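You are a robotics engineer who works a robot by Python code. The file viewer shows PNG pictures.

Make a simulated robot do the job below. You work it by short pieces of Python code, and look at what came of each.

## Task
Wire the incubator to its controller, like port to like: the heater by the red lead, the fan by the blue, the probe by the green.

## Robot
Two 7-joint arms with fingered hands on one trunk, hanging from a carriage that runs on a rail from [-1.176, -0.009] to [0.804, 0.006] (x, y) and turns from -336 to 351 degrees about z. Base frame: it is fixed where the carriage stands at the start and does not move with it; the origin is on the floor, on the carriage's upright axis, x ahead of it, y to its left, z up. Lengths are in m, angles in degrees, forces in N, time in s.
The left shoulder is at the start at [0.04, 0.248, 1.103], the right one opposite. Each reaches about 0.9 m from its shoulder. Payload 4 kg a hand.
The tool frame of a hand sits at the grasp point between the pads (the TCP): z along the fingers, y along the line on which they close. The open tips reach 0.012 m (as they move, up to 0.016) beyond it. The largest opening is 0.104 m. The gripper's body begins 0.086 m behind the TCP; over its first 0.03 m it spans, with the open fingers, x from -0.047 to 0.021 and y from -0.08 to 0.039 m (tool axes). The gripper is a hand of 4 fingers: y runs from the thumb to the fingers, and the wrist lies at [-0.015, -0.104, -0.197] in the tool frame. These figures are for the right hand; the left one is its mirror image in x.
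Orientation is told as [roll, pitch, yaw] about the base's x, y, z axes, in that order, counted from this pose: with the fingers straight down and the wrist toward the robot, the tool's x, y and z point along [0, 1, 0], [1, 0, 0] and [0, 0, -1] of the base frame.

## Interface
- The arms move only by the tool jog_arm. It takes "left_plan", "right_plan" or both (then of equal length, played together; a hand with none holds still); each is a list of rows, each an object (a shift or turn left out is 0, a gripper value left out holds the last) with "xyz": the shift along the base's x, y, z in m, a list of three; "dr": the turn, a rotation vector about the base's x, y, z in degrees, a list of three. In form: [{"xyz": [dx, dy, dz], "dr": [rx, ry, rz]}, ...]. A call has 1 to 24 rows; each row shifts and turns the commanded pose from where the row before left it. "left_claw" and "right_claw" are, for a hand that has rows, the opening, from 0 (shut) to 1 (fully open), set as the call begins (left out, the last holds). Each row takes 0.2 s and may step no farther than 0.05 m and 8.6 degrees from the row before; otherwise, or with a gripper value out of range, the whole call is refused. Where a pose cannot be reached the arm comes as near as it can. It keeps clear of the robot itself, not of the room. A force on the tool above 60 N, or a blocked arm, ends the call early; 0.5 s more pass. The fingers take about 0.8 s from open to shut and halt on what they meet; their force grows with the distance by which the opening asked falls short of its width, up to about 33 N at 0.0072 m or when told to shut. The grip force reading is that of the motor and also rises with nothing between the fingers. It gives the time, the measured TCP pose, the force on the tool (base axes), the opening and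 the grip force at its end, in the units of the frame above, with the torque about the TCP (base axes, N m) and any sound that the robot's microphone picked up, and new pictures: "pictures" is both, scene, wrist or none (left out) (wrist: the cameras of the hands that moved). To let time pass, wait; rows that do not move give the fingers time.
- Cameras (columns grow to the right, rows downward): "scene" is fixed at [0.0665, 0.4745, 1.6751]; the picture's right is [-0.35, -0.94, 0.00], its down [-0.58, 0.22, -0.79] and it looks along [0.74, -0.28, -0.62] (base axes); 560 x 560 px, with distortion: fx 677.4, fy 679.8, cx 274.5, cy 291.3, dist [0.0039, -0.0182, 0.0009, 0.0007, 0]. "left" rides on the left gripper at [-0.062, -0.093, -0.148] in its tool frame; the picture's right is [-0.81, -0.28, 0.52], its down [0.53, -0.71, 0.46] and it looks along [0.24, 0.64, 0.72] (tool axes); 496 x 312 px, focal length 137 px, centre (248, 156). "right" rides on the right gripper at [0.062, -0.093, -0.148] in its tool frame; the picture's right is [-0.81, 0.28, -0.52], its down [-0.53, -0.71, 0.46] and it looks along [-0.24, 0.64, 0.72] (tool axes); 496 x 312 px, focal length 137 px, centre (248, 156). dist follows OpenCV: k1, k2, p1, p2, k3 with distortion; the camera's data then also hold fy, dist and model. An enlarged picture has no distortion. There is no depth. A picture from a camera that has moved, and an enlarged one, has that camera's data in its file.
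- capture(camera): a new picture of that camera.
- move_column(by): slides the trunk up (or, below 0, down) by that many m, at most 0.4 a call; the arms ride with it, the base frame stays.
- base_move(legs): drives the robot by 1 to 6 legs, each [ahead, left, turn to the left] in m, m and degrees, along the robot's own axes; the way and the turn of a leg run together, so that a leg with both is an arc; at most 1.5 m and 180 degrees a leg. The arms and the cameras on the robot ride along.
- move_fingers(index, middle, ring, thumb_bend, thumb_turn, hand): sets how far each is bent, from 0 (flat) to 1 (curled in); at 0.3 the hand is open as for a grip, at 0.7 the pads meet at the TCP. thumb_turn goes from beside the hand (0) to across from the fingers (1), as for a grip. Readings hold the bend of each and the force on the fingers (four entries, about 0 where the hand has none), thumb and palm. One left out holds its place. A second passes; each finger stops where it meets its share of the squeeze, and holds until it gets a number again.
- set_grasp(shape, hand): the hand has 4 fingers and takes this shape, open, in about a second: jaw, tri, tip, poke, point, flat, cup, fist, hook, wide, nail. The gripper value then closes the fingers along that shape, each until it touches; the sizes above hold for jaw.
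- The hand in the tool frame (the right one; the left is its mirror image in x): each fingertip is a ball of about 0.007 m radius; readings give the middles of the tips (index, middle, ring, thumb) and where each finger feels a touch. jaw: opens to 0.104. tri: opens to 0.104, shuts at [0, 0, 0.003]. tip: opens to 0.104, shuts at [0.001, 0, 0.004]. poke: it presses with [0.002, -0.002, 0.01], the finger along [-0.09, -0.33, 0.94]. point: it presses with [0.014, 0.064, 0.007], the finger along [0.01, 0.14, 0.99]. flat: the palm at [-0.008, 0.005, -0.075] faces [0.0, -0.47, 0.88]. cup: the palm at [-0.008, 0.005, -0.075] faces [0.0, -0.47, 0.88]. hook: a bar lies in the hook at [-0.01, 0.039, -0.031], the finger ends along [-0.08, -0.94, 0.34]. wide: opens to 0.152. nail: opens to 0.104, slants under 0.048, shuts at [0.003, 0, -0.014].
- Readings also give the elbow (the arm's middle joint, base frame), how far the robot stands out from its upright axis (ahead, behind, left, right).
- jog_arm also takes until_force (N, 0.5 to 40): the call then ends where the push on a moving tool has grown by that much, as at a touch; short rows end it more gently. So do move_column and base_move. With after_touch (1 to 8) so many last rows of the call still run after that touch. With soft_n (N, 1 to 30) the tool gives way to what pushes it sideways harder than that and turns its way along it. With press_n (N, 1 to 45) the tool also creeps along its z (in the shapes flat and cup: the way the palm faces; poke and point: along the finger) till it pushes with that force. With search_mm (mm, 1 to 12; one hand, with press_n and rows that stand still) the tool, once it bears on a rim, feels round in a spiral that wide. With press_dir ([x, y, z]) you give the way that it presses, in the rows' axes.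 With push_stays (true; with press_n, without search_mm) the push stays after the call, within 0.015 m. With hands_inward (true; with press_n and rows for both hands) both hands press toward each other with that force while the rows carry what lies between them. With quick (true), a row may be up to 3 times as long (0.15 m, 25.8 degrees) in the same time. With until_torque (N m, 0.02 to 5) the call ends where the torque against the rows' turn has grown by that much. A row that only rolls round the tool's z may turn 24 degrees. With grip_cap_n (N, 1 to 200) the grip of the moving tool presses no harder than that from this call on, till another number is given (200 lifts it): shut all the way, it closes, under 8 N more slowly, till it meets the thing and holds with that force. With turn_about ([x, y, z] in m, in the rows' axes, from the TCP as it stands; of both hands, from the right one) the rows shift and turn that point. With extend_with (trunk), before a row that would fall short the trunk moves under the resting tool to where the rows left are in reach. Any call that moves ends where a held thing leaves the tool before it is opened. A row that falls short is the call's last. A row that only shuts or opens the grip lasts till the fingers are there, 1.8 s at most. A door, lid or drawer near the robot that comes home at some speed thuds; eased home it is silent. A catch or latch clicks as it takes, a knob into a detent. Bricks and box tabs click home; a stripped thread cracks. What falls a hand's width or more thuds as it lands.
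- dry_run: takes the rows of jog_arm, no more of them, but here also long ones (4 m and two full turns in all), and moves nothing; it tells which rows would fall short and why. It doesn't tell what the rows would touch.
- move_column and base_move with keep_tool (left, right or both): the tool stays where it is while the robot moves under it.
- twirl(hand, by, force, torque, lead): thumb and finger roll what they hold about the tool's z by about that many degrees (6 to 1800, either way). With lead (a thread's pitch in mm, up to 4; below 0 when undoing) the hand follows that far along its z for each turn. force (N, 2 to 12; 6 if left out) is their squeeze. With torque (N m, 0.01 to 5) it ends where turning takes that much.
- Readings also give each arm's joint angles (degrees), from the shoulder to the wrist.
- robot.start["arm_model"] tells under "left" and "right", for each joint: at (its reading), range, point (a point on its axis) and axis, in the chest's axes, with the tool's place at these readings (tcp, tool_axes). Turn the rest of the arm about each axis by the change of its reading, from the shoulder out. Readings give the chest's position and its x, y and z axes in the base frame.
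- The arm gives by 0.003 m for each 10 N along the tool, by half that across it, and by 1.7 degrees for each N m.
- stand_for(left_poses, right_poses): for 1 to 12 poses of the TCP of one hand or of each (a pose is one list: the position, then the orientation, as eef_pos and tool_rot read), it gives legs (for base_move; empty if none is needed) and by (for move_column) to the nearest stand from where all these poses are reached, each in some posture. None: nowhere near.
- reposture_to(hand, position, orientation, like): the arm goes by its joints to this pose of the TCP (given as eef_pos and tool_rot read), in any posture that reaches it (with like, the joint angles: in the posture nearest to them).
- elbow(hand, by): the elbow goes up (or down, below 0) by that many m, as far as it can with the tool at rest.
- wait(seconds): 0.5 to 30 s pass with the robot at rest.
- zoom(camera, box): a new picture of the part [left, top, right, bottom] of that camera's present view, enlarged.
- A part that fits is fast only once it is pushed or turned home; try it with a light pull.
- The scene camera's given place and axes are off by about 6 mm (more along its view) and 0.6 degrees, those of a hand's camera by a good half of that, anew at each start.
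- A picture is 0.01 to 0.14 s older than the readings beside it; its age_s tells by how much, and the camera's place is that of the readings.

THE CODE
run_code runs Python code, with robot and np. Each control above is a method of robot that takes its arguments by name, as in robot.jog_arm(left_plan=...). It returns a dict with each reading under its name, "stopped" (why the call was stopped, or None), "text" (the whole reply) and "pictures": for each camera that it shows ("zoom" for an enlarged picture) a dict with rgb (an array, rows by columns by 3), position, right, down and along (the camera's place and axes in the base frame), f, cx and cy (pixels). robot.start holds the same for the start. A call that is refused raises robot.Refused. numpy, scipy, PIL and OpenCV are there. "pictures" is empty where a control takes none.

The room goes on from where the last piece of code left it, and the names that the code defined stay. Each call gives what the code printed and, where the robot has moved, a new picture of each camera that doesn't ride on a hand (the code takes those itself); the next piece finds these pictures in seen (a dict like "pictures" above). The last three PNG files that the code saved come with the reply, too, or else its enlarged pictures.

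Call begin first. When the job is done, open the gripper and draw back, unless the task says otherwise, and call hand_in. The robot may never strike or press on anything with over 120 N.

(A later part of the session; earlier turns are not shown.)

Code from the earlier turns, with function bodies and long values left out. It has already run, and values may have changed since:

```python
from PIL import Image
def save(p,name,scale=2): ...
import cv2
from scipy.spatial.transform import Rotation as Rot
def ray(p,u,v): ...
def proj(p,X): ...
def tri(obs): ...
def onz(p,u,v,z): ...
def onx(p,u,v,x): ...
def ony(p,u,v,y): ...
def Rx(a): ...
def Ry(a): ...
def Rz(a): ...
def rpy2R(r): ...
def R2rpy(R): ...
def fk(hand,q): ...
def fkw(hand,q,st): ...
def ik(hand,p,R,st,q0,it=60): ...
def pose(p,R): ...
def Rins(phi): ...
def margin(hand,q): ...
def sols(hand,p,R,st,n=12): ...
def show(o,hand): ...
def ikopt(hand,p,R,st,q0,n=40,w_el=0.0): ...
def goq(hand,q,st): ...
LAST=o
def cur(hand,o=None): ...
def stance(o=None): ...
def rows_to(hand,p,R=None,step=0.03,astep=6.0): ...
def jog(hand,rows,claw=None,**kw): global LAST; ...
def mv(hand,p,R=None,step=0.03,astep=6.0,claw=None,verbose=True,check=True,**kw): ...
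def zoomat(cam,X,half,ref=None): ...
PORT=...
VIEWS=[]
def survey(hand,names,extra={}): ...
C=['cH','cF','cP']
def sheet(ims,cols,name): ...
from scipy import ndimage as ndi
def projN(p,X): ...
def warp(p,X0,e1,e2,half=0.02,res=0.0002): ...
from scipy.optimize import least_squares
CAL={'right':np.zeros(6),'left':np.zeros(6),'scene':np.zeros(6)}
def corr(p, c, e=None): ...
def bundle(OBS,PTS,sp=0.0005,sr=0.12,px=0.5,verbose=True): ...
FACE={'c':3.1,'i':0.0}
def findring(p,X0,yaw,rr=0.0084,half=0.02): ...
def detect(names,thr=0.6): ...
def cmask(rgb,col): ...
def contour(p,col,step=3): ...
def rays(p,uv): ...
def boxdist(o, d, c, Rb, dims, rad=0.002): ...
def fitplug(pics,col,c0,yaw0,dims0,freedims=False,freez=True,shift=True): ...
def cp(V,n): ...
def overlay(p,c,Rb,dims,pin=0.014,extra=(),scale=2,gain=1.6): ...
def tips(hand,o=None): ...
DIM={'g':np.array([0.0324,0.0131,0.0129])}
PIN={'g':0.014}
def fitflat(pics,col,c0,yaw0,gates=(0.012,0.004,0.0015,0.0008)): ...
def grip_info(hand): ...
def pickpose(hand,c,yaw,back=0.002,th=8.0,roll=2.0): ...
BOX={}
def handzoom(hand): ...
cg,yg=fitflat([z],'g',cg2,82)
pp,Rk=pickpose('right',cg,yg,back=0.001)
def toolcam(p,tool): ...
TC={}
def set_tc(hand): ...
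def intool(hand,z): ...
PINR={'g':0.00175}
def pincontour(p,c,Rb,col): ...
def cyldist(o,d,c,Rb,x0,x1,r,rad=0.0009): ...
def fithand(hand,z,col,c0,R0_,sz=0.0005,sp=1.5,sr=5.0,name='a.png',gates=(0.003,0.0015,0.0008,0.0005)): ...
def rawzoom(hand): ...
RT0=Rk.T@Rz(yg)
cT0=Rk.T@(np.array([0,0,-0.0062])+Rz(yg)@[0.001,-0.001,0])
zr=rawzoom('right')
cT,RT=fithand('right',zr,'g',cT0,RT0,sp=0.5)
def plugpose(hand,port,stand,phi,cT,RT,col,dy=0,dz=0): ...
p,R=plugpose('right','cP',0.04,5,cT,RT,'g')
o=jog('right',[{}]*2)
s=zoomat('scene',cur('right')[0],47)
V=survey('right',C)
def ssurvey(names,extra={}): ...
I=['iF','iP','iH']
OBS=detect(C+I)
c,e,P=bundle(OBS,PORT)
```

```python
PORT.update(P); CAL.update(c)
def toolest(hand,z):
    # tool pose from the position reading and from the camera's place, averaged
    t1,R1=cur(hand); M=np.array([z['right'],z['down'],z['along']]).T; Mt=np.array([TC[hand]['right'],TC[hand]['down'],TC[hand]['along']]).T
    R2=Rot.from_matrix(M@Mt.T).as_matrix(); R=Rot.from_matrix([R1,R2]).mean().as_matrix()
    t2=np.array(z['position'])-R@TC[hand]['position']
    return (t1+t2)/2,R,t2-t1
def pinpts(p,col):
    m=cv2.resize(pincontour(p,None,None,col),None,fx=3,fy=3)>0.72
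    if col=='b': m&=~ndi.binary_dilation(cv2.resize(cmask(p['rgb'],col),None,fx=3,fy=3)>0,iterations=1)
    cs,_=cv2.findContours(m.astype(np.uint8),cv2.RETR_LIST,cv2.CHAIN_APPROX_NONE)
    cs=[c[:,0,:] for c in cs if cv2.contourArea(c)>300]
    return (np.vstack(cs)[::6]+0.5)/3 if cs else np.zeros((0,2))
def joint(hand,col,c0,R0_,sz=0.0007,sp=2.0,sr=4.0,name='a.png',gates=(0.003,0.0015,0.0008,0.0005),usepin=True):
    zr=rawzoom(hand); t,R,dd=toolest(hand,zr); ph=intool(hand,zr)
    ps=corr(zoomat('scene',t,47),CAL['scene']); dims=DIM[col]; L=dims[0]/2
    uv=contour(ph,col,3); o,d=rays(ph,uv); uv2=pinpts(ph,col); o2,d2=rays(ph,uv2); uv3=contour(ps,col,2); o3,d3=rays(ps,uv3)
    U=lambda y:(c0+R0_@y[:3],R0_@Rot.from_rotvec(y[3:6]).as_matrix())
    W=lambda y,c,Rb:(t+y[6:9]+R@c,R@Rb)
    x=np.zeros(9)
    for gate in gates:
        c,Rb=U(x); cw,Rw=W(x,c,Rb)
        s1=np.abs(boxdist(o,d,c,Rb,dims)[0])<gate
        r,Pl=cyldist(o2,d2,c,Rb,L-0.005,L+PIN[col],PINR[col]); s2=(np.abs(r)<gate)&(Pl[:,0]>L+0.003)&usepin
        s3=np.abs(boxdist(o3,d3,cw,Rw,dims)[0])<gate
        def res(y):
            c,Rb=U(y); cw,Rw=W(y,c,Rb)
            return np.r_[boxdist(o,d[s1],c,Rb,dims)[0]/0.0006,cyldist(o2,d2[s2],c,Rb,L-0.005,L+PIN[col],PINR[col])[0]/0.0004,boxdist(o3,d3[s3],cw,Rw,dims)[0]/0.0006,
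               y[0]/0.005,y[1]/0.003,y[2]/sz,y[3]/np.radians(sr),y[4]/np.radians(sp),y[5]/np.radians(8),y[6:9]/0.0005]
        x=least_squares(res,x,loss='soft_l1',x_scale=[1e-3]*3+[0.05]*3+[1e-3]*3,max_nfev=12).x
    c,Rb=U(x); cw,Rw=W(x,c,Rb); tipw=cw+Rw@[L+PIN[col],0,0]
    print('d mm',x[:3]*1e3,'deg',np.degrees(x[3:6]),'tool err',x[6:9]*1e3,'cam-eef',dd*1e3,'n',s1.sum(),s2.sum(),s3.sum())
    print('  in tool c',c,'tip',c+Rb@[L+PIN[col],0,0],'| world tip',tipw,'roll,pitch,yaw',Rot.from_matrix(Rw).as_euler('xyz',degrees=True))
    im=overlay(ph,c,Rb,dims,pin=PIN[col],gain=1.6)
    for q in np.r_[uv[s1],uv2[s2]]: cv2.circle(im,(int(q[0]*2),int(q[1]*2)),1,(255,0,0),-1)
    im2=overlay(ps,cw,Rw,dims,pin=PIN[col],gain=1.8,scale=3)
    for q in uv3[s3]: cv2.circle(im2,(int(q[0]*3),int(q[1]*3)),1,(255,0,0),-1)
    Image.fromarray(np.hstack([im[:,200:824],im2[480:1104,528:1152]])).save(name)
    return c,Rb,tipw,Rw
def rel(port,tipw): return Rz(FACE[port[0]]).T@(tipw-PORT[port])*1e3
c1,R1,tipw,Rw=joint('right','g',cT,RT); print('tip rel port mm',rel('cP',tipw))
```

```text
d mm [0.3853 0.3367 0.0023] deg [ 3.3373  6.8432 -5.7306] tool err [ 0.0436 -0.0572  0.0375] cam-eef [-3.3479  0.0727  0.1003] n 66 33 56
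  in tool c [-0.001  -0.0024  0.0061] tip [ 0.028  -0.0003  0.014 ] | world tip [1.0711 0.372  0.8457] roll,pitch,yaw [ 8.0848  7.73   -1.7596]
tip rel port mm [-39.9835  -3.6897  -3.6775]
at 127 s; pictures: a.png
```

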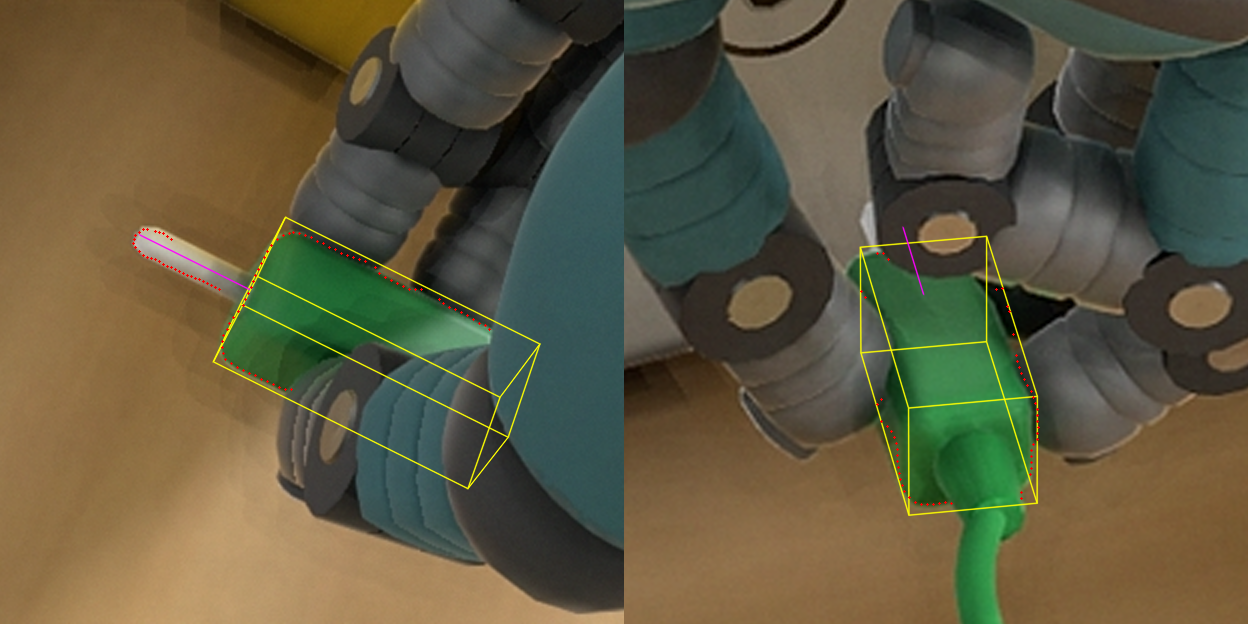

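```python
zr=rawzoom('right'); t,R,dd=toolest('right',zr); ph=intool('right',zr); ps=corr(zoomat('scene',t,47),CAL['scene'])
def toworld(p,t,R):
    q=dict(p); q.update(position=t+R@p['position'],right=R@p['right'],down=R@p['down'],along=R@p['along']); return q
X,er=tri([(toworld(ph,t,R),168.5,118),(ps,261,231)]); print(X,er,'rel',rel('cP',X),'in tool',R.T@(X-t))
def crop(p,X,half=70,scale=6,gain=2.0,marks=()):
    u,v=proj(p,X); u0,v0=int(u)-half,int(v)-half
    M=np.array([[scale,0,-scale*u0+(scale-1)/2],[0,scale,-scale*v0+(scale-1)/2]],float)
    im=cv2.warpAffine(np.asarray(p['rgb']).astype(np.uint8),M,(2*half*scale,2*half*scale),flags=cv2.INTER_CUBIC)
    im=np.clip(im*gain,0,255).astype(np.uint8).copy()
    for m in marks:
        a=(proj(p,m)-[u0,v0])*scale; cv2.drawMarker(im,(int(a[0]),int(a[1])),(255,0,255),cv2.MARKER_CROSS,12,1)
    return im,(u0,v0)
im,org=crop(ps,t+R@cT); Image.fromarray(im).save('a.png'); print(org)
log=[];cmd=np.zeros(3)
for dv in ([-0.003,0,0],[0,0,0.003],[0,0.003,0],[0.003,0,0],[0,0,-0.003],[0,-0.003,0]):
    o=jog('right',[{"xyz":dv},{},{}]); cmd=cmd+dv
    z_=rawzoom('right'); t_,R_,dd=toolest('right',z_)
    pf=fkw('right',o['right_joint angles'],(0.5508,79.03,1.321))[0]
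    log.append(np.r_[cur('right')[0]-cmd,cur('right')[0]+dd-cmd,pf-cmd]); print(log[-1],o['right_tool_rot'])
print(np.mean(log,0),np.std(log,0)*1e3)
```

```text
[1.0713 0.3739 0.8484] [0.0003, 0.0003] rel [-39.6861  -1.7459  -1.0552] in tool [ 0.0287 -0.0024  0.0116]
(215, 215)
[1.0419 0.3699 0.8566 1.0414 0.3701 0.8556 1.0419 0.3693 0.856 ] [7.8, 3.9, -88.2]
[1.0422 0.3707 0.855  1.0422 0.3697 0.8563 1.0425 0.3696 0.8563] [7.8, 3.9, -88.2]
[1.0416 0.3699 0.8574 1.0406 0.3707 0.8552 1.0405 0.3697 0.8555] [7.8, 3.9, -88.2]
[1.0419 0.3703 0.8548 1.0409 0.3708 0.8558 1.041  0.3699 0.8555] [7.8, 3.9, -88.2]
[1.0422 0.3703 0.8554 1.0406 0.3716 0.8553 1.0411 0.3705 0.8556] [7.8, 3.9, -88.2]
[1.0416 0.3701 0.8562 1.0427 0.3708 0.8555 1.0413 0.3695 0.8555] [7.8, 3.9, -88.2]
[1.0419 0.3702 0.8559 1.0414 0.3706 0.8556 1.0414 0.3697 0.8558] [0.2449 0.2769 0.922  0.8045 0.6017 0.3599 0.6568 0.3813 0.3138]
at 131 s; pictures: scene, a.png
```

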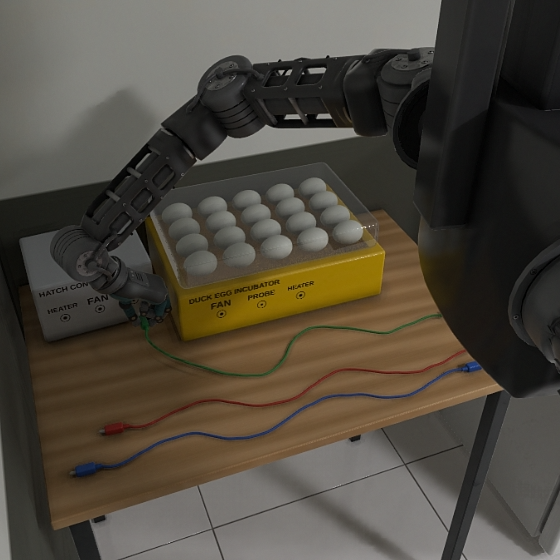

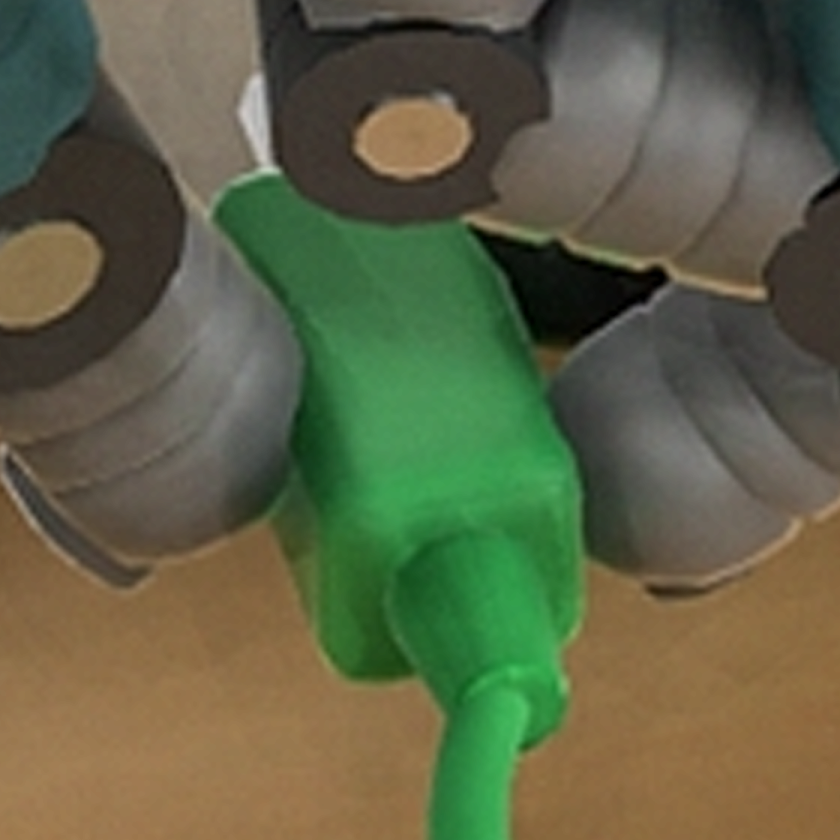

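```python
def fmove(hand,port,dx,dy=0,dz=0,step=0.003,pad=2,**kw):
    d=Rz(FACE[port[0]])@np.array([dx,dy,dz])*1e-3; n=int(max(1,np.ceil(np.linalg.norm(d)/step-1e-6)))
    return jog(hand,[{"xyz":[float(v) for v in d/n]}]*n+[{}]*pad,**kw)
def best(hand):
    z_=rawzoom(hand); t,R,dd=toolest(hand,z_); pf=fkw(hand,LAST[hand+'_joint angles'],stance())[0]
    return t,R,z_,pf
tipT=np.array([0.0286,-0.0024,0.0114])
o=fmove('right','cP',35.5,1.4,0.9); show(o,'right'); grip_info('right')
def look(hand,port,tipT,name='a.png'):
    t,R,z_,pf=best(hand); tw=t+R@tipT; print('tip rel port by readings',rel(port,tw),'fk-t',(pf-t)*1e3)
    ps=corr(zoomat('scene',PORT[port],47),CAL['scene']); ph=intool(hand,z_)
    im,org=crop(ps,PORT[port],half=70,scale=5,marks=[PORT[port],tw]); im2,org2=crop(ph,tipT-[0.012 if hand=='right' else -0.012,0,0],half=116,scale=3,marks=[tipT],gain=1.6)
    Image.fromarray(np.hstack([im[:696],im2])).save(name); print('origins',org,org2); return ps,ph,t,R
ps,ph,t,R=look('right','cP',tipT)
```

```text
t 133.7 stop: None | pos [1.0746, 0.3744, 0.8574] rot [7.8, 3.9, -88.2] F [1.4, -0.4, 0.0] w 0.008 g 10.4
   q [72.6, 49.7, -107.1, 71.7, -91.7, 91.5, 14.3] elbow [1.0688, 0.1671, 1.2454] chest [0.5517, 0.0037, 1.3248] out [0.605, 0.166, 0.326, 0.549]
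  ff [5.2, 4.4, 0.0, 0.0, 9.7, 0.1] tips [[0.009, 0.0103, 0.004], [-0.0088, 0.0094, 0.0038], [0.0, -0.0145, 0.0029]] touch [[0.0089, 0.0053, 0.0036], [-0.0089, 0.0056, 0.003], None, [0.0002, -0.0096, 0.0026]]
tip rel port by readings [-6.3268  1.0005  0.5952] fk-t [ 0.5967 -0.6685  0.7417]
origins (220, 199) (97, 29)
at 134 s; pictures: scene, a.png
```

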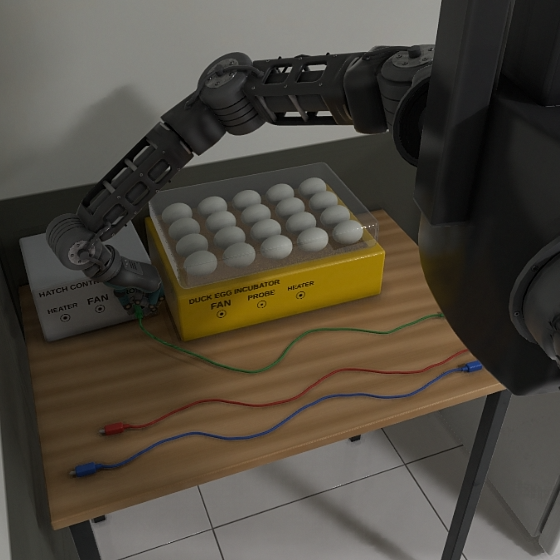

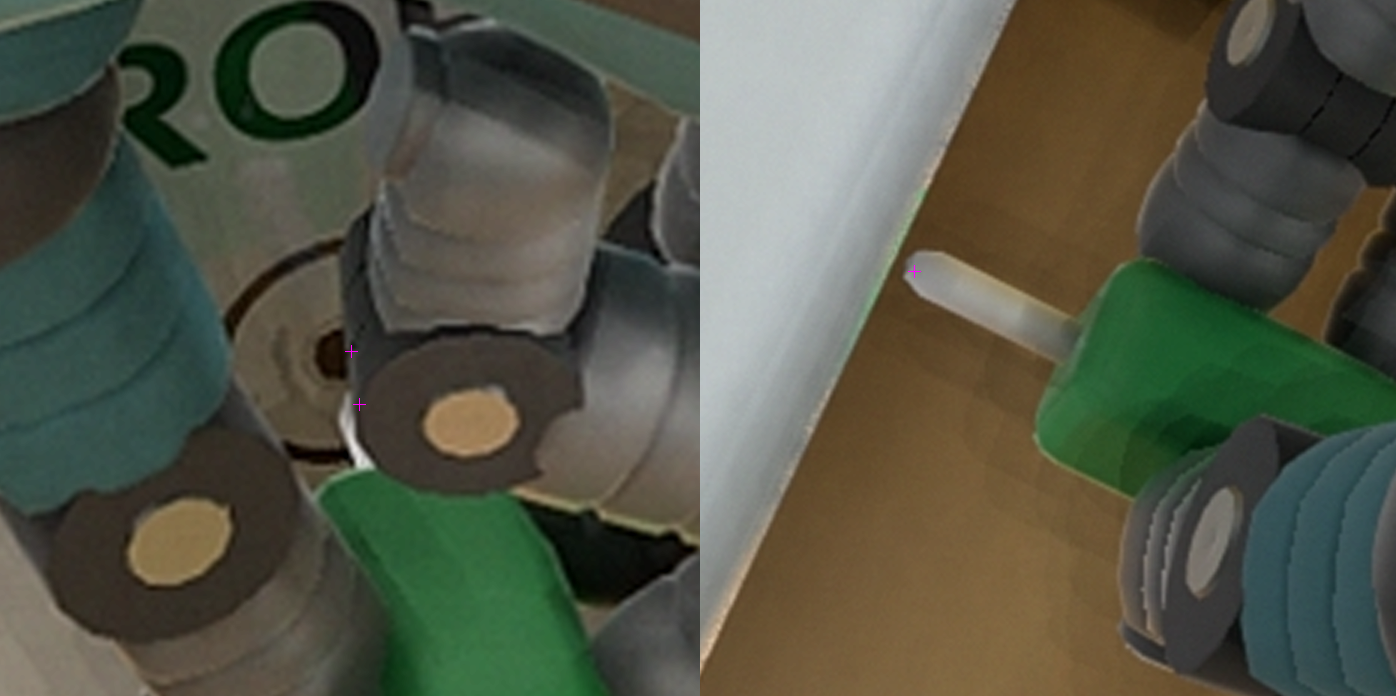

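```python
o=fmove('right','cP',0,-0.3,-0.2,pad=0)
o=fmove('right','cP',11,step=0.001,pad=0,until_force=2.5); show(o,'right')
o=jog('right',[{}]*4); print(o['right_mean force']); grip_info('right')
ps,ph,t,R=look('right','cP',tipT)
```

```text
t 137.0 stop: stopped in row 11 (right hand): the force on the tool changed by as much as was asked; the commanded pose now lies on the row's line, as far along as the tool got | pos [1.0862, 0.3743, 0.8559] rot [7.8, 3.9, -88.2] F [-0.1, -2.1, 0.6] w 0.0092 g 9.5
   q [72.4, 49.9, -107.0, 70.3, -91.9, 91.4, 12.8] elbow [1.0691, 0.1647, 1.2471] chest [0.5516, 0.0036, 1.3247] out [0.607, 0.166, 0.326, 0.55]
[-0.89, -1.15, 0.22]
  ff [5.8, 4.5, 0.1, 0.0, 9.4, 0.1] tips [[0.009, 0.0103, 0.004], [-0.0088, 0.0094, 0.0038], [0.0, -0.0145, 0.0029]] touch [[0.009, 0.005, 0.0045], [-0.009, 0.0049, 0.0037], None, [0.0002, -0.0085, 0.0034]]
tip rel port by readings [ 4.0461  1.0425 -0.1455] fk-t [-0.3919 -1.1571  0.6049]
origins (220, 199) (97, 29)
at 138 s; pictures: scene, a.png
```

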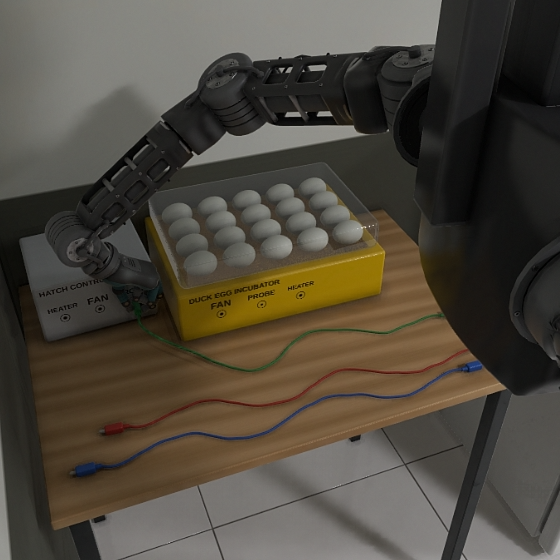

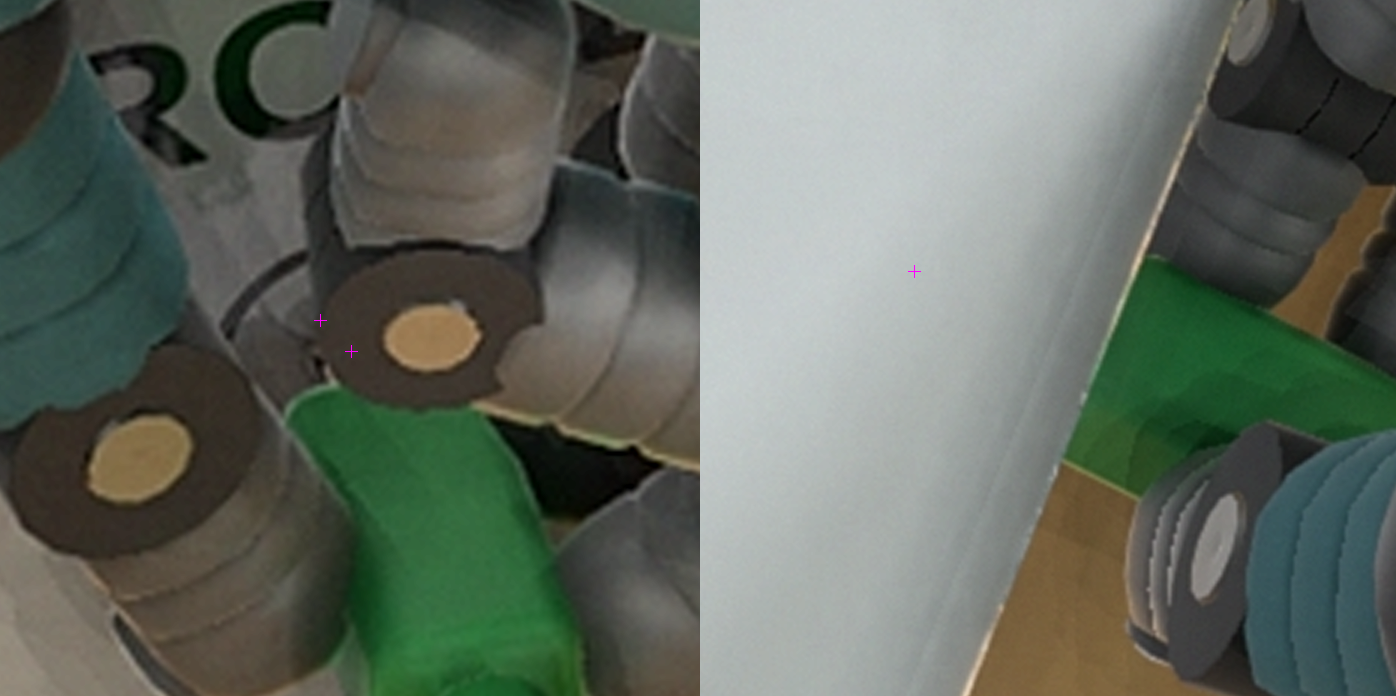

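```python
def depthlog(hand,port,tipT):
    t,R,z_,pf=best(hand); t=(2*t+pf)/3; o=LAST
    extra=[l for l in o['text'].split('\n') if 'sound' in l or 'click' in l or 'heard' in l]
    print('rel',np.round(rel(port,t+R@tipT),1),'F',o.get(hand+'_mean force'),'T',o[hand+'_torque'],'ff',o[hand+'_finger forces'],'tips x',[o[hand+'_fingertips'][i][0] for i in (0,1,3)],o['stopped'] and o['stopped'][:40],extra)
    return np.array(o.get(hand+'_mean force',o[hand+'_force']))
o=fmove('right','cP',0,-0.5,0,pad=3,claw=0.0,grip_cap_n=14); depthlog('right','cP',tipT)
for i in range(6):
    o=fmove('right','cP',2,step=0.001,pad=4); F=depthlog('right','cP',tipT)
    if np.linalg.norm(F)>7 or o['stopped']: break
ps,ph,t,R=look('right','cP',tipT)
```

```text
rel [4.6 0.1 0.7] F [-1.46, -0.83, -0.61] T [0.01, 0.07, -0.04] ff [7.0, 6.0, 0.1, 0.0, 12.6, 0.0] tips x [0.009, -0.0088, 0.0] None []
rel [ 4.3 -0.8 -0.2] F [-2.75, -1.34, 0.18] T [0.02, 0.01, -0.01] ff [7.3, 6.4, 0.1, 0.0, 12.8, 0.0] tips x [0.009, -0.0088, -0.0011] None []
rel [ 5.5 -0.8  0.4] F [-4.04, -0.69, -0.16] T [-0.01, 0.04, 0.0] ff [7.0, 6.7, 0.1, 0.0, 12.8, 0.0] tips x [0.009, -0.0088, -0.0011] None []
rel [8.4 0.1 0.1] F [-3.22, -0.78, 0.2] T [-0.02, -0.04, -0.05] ff [7.6, 6.2, 0.0, 0.1, 12.6, 0.1] tips x [0.009, -0.0088, 0.0007] None []
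rel [ 9.  -0.1  0.7] F [-5.07, -1.66, 0.16] T [-0.01, 0.05, 0.0] ff [7.7, 6.4, 0.1, 0.1, 12.5, 0.0] tips x [0.009, -0.0088, 0.0007] None []
rel [9.3 0.  0.4] F [-6.77, -1.85, 0.63] T [-0.04, 0.04, -0.04] ff [7.7, 6.5, 0.1, 0.0, 12.8, 0.0] tips x [0.009, -0.0088, -0.0004] None []
tip rel port by readings [8.5537 0.1349 0.1795] fk-t [ 2.1725 -0.2486  0.6119]
origins (220, 199) (97, 29)
at 145 s; pictures: scene, a.png
```

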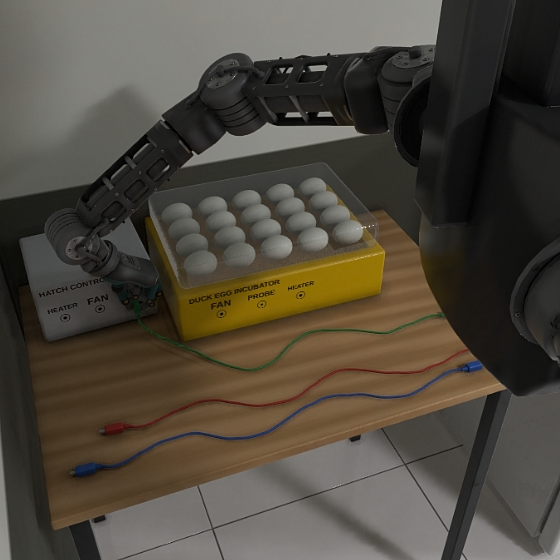

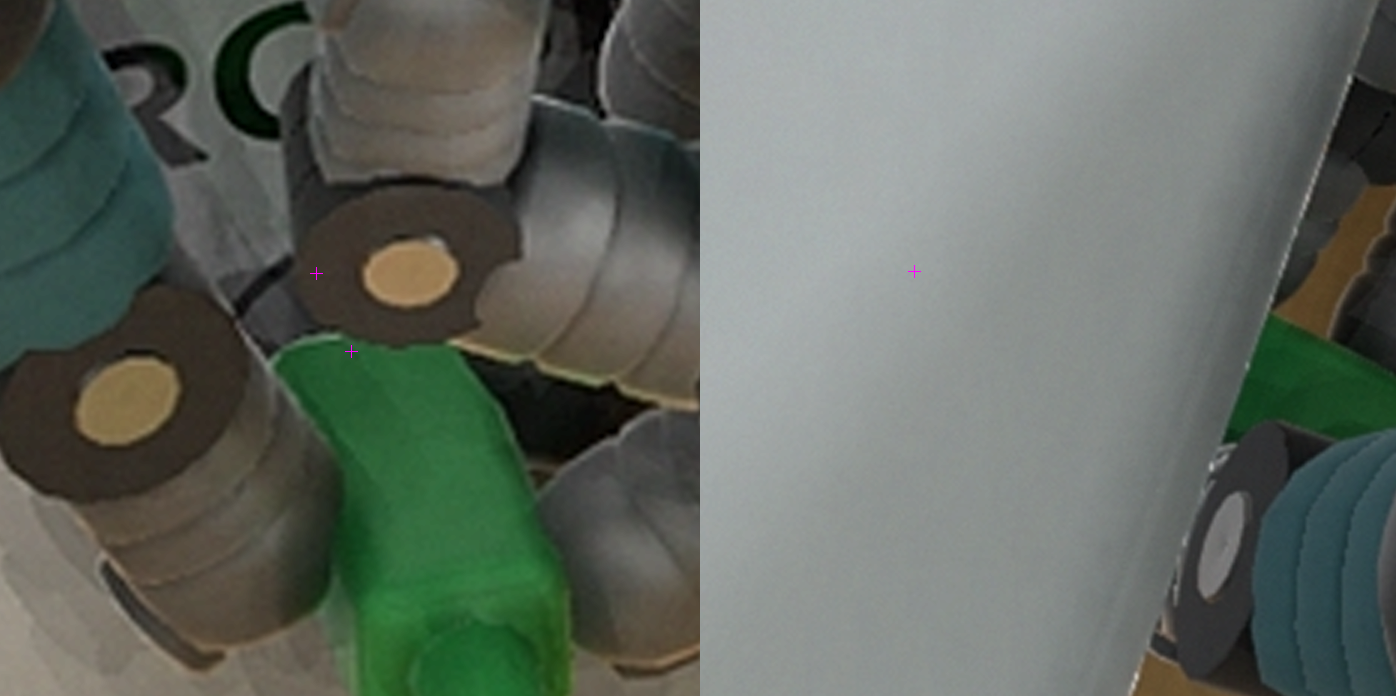

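```python
o=fmove('right','cP',0,-1.2,0,pad=4,claw=0.0,grip_cap_n=16); depthlog('right','cP',tipT)
for i in range(6):
    o=fmove('right','cP',2,step=0.001,pad=4); F=depthlog('right','cP',tipT)
    if np.linalg.norm(F)>13 or o['stopped']: break
ps,ph,t,R=look('right','cP',tipT); grip_info('right')
```

```text
rel [10.  -0.5  0.2] F [-6.45, -0.54, 0.67] T [0.0, 0.01, 0.0] ff [7.3, 8.2, 0.0, 0.1, 15.8, 0.1] tips x [0.0069, -0.0085, -0.0004] None []
rel [11.4 -0.5 -0.4] F [-8.7, -0.87, 1.44] T [0.02, 0.04, 0.03] ff [8.0, 8.4, 0.0, 0.0, 16.0, 0.0] tips x [0.0069, -0.0085, -0.0015] None []
rel [11.9 -0.1 -0.3] F [-10.26, -1.52, 1.47] T [0.04, 0.02, -0.02] ff [8.2, 8.1, 0.0, 0.1, 15.4, 0.0] tips x [0.0077, -0.0085, -0.0003] None []
rel [15.6 -0.1  0.3] F [-8.44, -0.7, 1.03] T [-0.01, 0.01, 0.0] ff [8.4, 7.7, 0.1, 0.1, 15.5, 0.1] tips x [0.0077, -0.0085, -0.0003] None ['heard: snap']
rel [15.6 -0.1 -0. ] F [-10.18, -1.47, 0.47] T [0.01, 0.0, -0.02] ff [9.1, 7.9, 0.0, 0.0, 15.1, 0.0] tips x [0.0077, -0.0085, -0.0003] None []
rel [15.7 -0.3 -0.3] F [-13.02, -2.24, 1.19] T [-0.04, 0.03, 0.01] ff [9.9, 8.4, 0.0, 0.0, 15.5, 0.1] tips x [0.0077, -0.0085, -0.0003] None []
tip rel port by readings [15.0455  0.0445 -0.7572] fk-t [ 2.1473 -0.8356  1.2655]
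origins (220, 199) (97, 29)
  ff [9.9, 8.4, 0.0, 0.0, 15.5, 0.1] tips [[0.0077, 0.0099, 0.0038], [-0.0085, 0.0105, 0.0037], [-0.0003, -0.0136, 0.0023]] touch [[0.0086, 0.0055, 0.0047], [-0.0074, 0.0051, 0.0022], None, [0.0, -0.0087, 0.0026]]
at 153 s; pictures: scene, a.png
```

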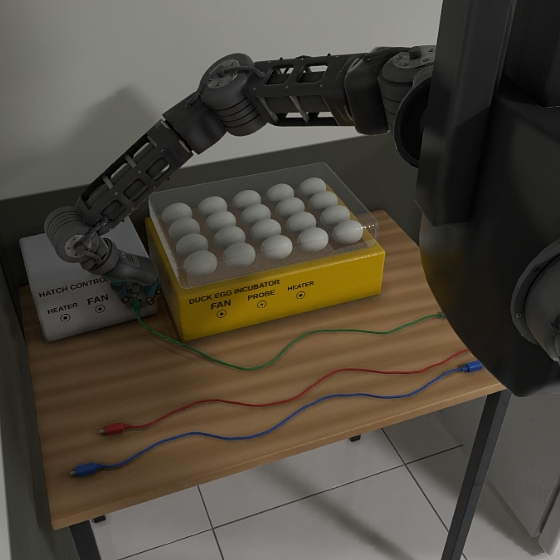

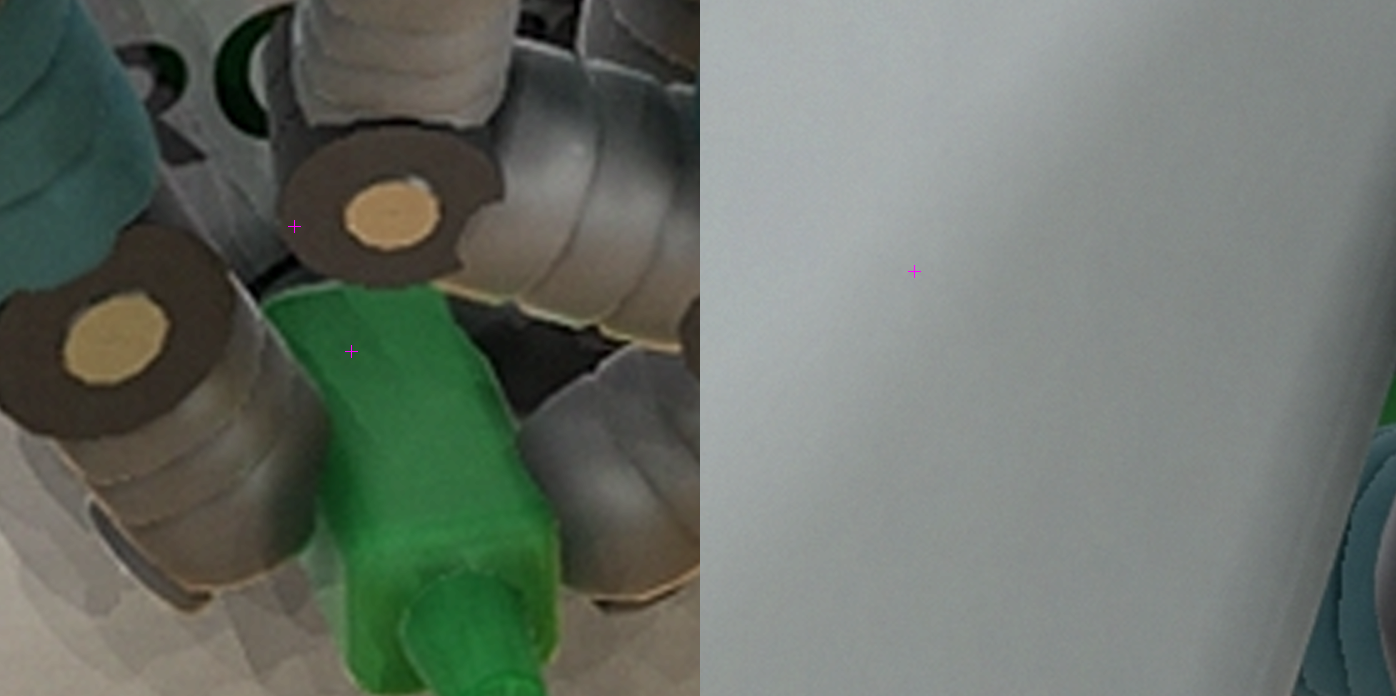

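```python
def axial(port,F): return float((Rz(FACE[port[0]]).T@F)[0])
def pulltest(hand,port,tipT,pull=2.0):
    F=np.array(LAST[hand+'_mean force'])
    for i in range(14):
        fa=axial(port,F)
        if fa>pull: break
        o=fmove(hand,port,-3 if fa<-4 else -1.2,step=0.0015,pad=4); F=depthlog(hand,port,tipT)
    for i in range(4):
        Fl=Rz(FACE[port[0]]).T@F
        if np.linalg.norm(Fl)<0.8: break
        o=fmove(hand,port,*np.clip(Fl*[0.8,0.5,0.4],-2,2),step=0.0015,pad=4); F=depthlog(hand,port,tipT)
pulltest('right','cP',tipT)
```

```text
rel [15.5 -0.2 -0.2] F [-10.21, -1.37, 0.33] T [0.02, 0.0, 0.0] ff [8.9, 8.2, 0.0, 0.0, 15.5, 0.0] tips x [0.0077, -0.0085, -0.0003] None []
rel [14.8 -0.2  0.4] F [-6.7, -0.56, -1.3] T [-0.04, -0.01, 0.01] ff [8.0, 7.8, 0.1, 0.0, 15.4, 0.0] tips x [0.0077, -0.0085, -0.0003] None []
rel [14.8 -0.5  0.1] F [-3.13, -0.5, -0.06] T [0.03, -0.03, -0.01] ff [8.3, 7.6, 0.0, 0.0, 14.7, 0.0] tips x [0.0088, -0.0085, 0.0012] None []
rel [14.4 -0.5  0.6] F [-2.23, 0.76, -2.12] T [0.04, 0.03, 0.02] ff [7.7, 7.2, 0.1, 0.1, 14.7, 0.1] tips x [0.0088, -0.0085, 0.0012] None []
rel [13.9 -0.5  0.3] F [0.64, 0.06, -2.41] T [0.03, 0.0, 0.05] ff [7.5, 7.5, 0.0, 0.0, 14.6, 0.0] tips x [0.0088, -0.0085, 0.0012] None []
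rel [13.  -0.7  0.4] F [2.82, 1.2, -2.53] T [-0.01, 0.02, 0.02] ff [6.4, 7.3, 0.0, 0.1, 14.3, 0.1] tips x [0.0088, -0.0085, 0.0012] None []
rel [13.2 -0.6  0.2] F [-0.8, 0.31, -0.01] T [-0.02, -0.01, 0.03] ff [7.7, 7.5, 0.0, 0.0, 14.9, 0.0] tips x [0.0088, -0.0085, 0.0012] None []
rel [12.9 -0.5 -0.1] F [1.04, -0.44, 0.66] T [-0.01, -0.03, -0.01] ff [7.8, 7.8, 0.1, 0.0, 14.7, 0.1] tips x [0.0088, -0.0085, 0.0012] None []
rel [13.  -0.2  0.1] F [0.66, -0.46, 0.12] T [0.01, -0.01, 0.02] ff [7.7, 7.8, 0.1, 0.0, 14.9, 0.0] tips x [0.0088, -0.0085, 0.0012] None []
rel [13.3 -0.5  0.1] F [-1.44, 0.18, 0.08] T [-0.03, -0.02, -0.02] ff [8.0, 7.5, 0.1, 0.1, 15.0, 0.0] tips x [0.0088, -0.0085, 0.0] None []
at 165 s; pictures: scene, 340_zoom.png, 342_zoom.png, 344_zoom.png
```

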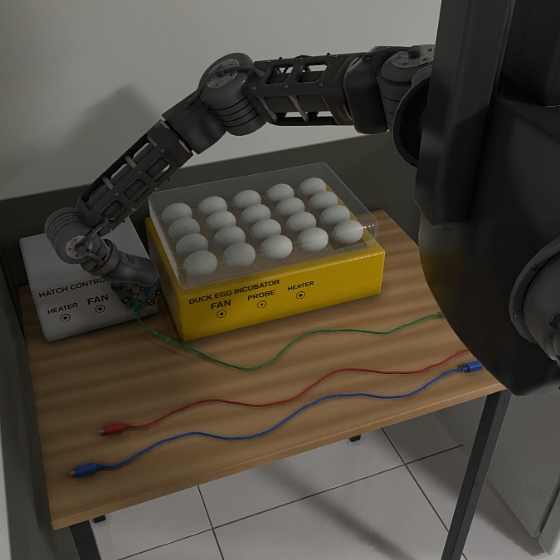

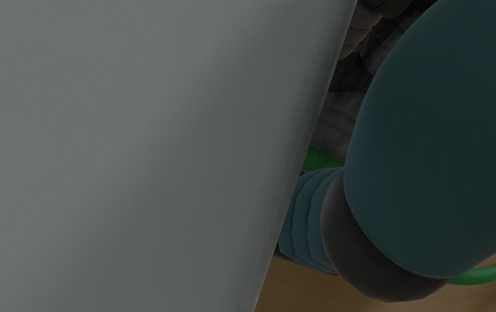

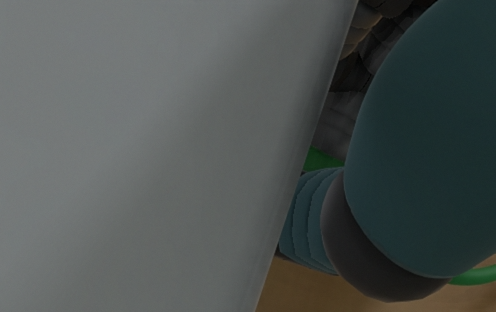

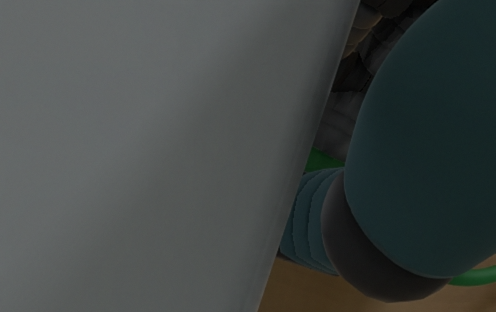

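```python
def relax(hand,port,tipT,target=-1.5):
    F=np.array(LAST[hand+'_mean force'])
    for i in range(8):
        Fl=Rz(FACE[port[0]]).T@F
        if Fl[0]>target-1.0: break
        o=fmove(hand,port,float(np.clip((Fl[0]-target)*0.7,-4,0)),float(np.clip(Fl[1]*0.3,-1,1)),float(np.clip(Fl[2]*0.2,-1,1)),step=0.002,pad=4); F=depthlog(hand,port,tipT)
def release(hand,port,claw=0.23):
    o=jog(hand,[{}]*3,claw=0.0,grip_cap_n=5); o=jog(hand,[{}]*4,claw=claw); show(o,hand); grip_info(hand)
    p,R=cur(hand); n=Rz(FACE[port[0]])@np.array([1.,0,0]); up=-R[:,2]; up=up-n*(up@n); up/=np.linalg.norm(up)
    d=up*0.03-n*0.004
    o=jog(hand,[{"xyz":[float(v) for v in d/8]}]*8,until_force=3); show(o,hand)
    return o
for i in range(4):
    o=fmove('right','cP',2.5,step=0.00125,pad=4); F=depthlog('right','cP',tipT)
    if axial('cP',F)<-8: break
relax('right','cP',tipT)
o=release('right','cP')
if not o['stopped']:
    p,R=cur('right'); o=mv('right',p+[-0.09,0.03,0.01],Rins(20),step=0.015)
    V=survey('right',C); im,_=crop(cp(V,'cP'),PORT['cP']-[0.012,0,0],half=120,scale=3,marks=[PORT['cP']])
    ps=corr(zoomat('scene',PORT['cP'],47),CAL['scene']); im2,_=crop(ps,PORT['cP'],half=120,scale=3,marks=[PORT['cP']])
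    Image.fromarray(np.hstack([im,im2])).save('a.png')
```

```text
rel [14.4  0.3 -0.1] F [-4.1, -0.85, 1.2] T [-0.03, 0.01, -0.02] ff [9.0, 7.9, 0.1, 0.0, 14.9, 0.0] tips x [0.0088, -0.0085, 0.0] None []
rel [14.1  0.6 -0.3] F [-7.25, -1.97, 2.25] T [-0.01, -0.03, -0.04] ff [10.4, 8.2, 0.1, 0.0, 15.1, 0.0] tips x [0.0088, -0.0085, 0.0] None []
rel [15.1 -0.1 -0.7] F [-11.16, -2.84, 3.39] T [0.0, -0.01, -0.02] ff [12.1, 8.5, 0.0, 0.0, 15.1, 0.0] tips x [0.0088, -0.0085, 0.0] None []
rel [14.7 -0.4 -0.2] F [-7.33, -0.27, 0.13] T [0.04, 0.01, -0.02] ff [9.8, 7.9, 0.1, 0.0, 15.3, 0.0] tips x [0.0095, -0.0083, 0.0] None []
rel [14.1 -0.7  0.9] F [-0.26, 1.83, -2.99] T [0.0, 0.0, 0.04] ff [6.6, 7.1, 0.1, 0.0, 15.0, 0.0] tips x [0.0095, -0.0083, 0.0011] None []
t 174.7 stop: None | pos [1.0939, 0.3723, 0.8582] rot [7.9, 3.9, -88.3] F [-0.4, 0.8, -0.8] w 0.0227 g 0.0
   q [72.2, 50.3, -106.6, 69.3, -92.3, 91.6, 11.4] elbow [1.07, 0.166, 1.2473] chest [0.5522, 0.0049, 1.325] out [0.608, 0.166, 0.326, 0.552]
  ff [0.0, 0.0, 0.0, 0.0, 0.1, 0.0] tips [[0.0091, 0.0193, 0.0042], [-0.009, 0.0188, 0.0039], [0.0015, -0.0208, 0.0027]] touch None
t 176.7 stop: None | pos [1.0926, 0.3709, 0.8867] rot [7.9, 3.9, -88.3] F [0.6, 1.1, -0.6] w 0.0219 g 0.0
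   q [74.9, 53.2, -105.9, 74.4, -92.3, 94.5, 13.0] elbow [1.0827, 0.1557, 1.2595] chest [0.5523, 0.0049, 1.325] out [0.605, 0.166, 0.326, 0.563]
t 179.2 stop: None | pos [1.0025, 0.4016, 0.8964] rot [14.9, 19.8, -90.0] F [0.1, -0.7, 0.9] w 0.0219 g 0.1
   q [75.8, 53.1, -105.3, 93.1, -101.5, 85.8, 40.1] elbow [1.0792, 0.1558, 1.2663] chest [0.5511, 0.0034, 1.3275] out [0.56, 0.166, 0.326, 0.566]
at 179 s; pictures: scene, a.png
```

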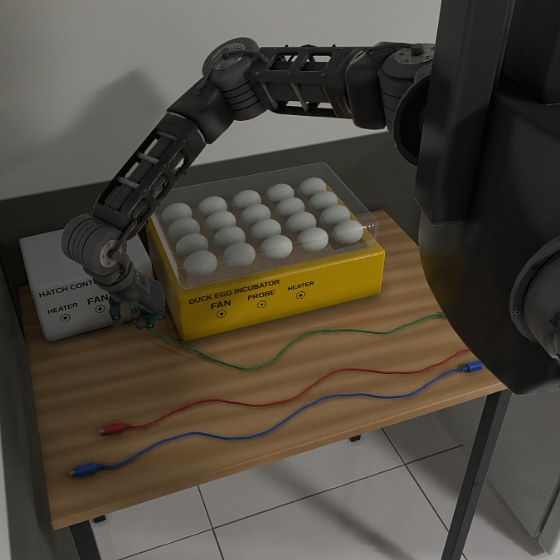

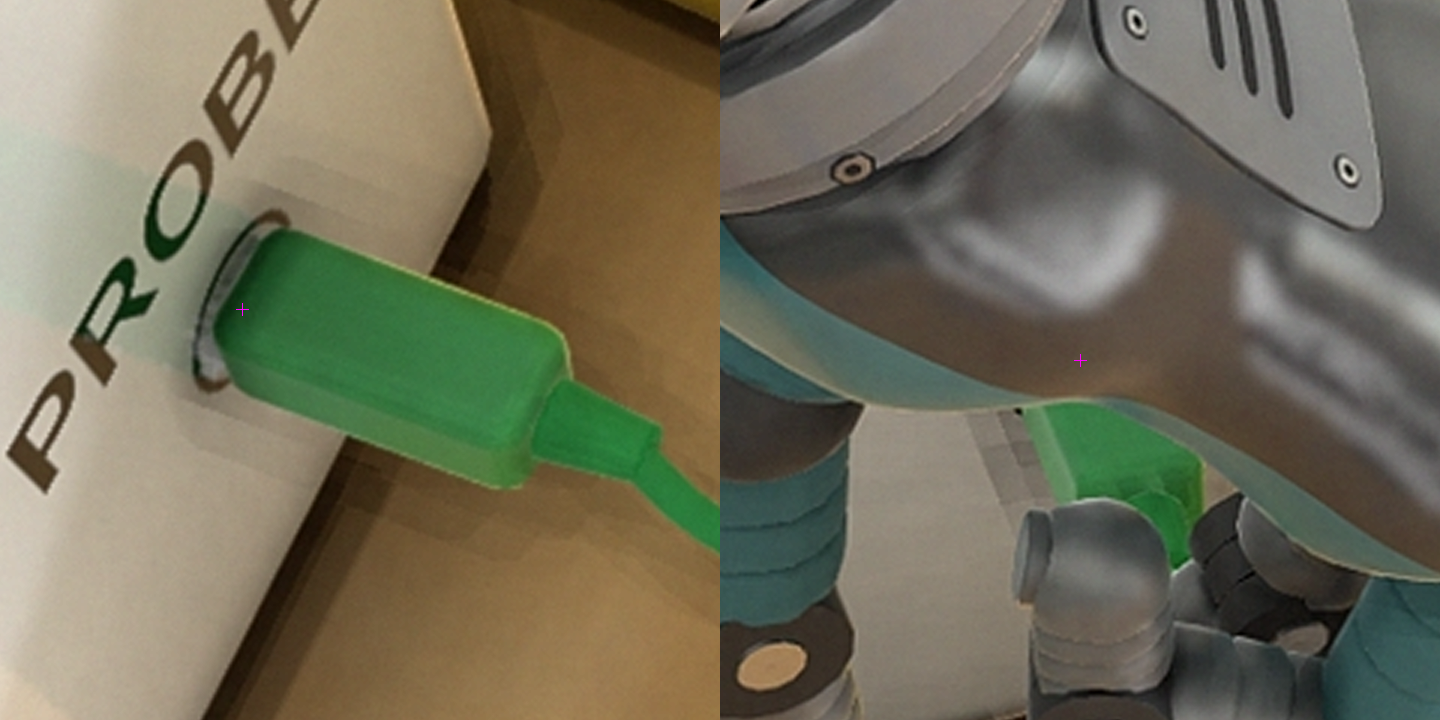

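```python
ks=[k for k,V in enumerate(VIEWS) if 'rL' in V['z']]; kb=[k for k,V in enumerate(VIEWS) if 'bL' in V['z']]; print(ks,kb)
sheet([VIEWS[k]['z']['rL']['rgb'] for k in ks],3,'a.png'); sheet([VIEWS[k]['z']['bL']['rgb'] for k in kb],3,'b.png')
```

```text
[0, 1, 2, 3, 4, 5, 6, 7, 8, 10] [0, 1, 2, 3, 5, 7]
at 179 s; pictures: a.png, b.png
```

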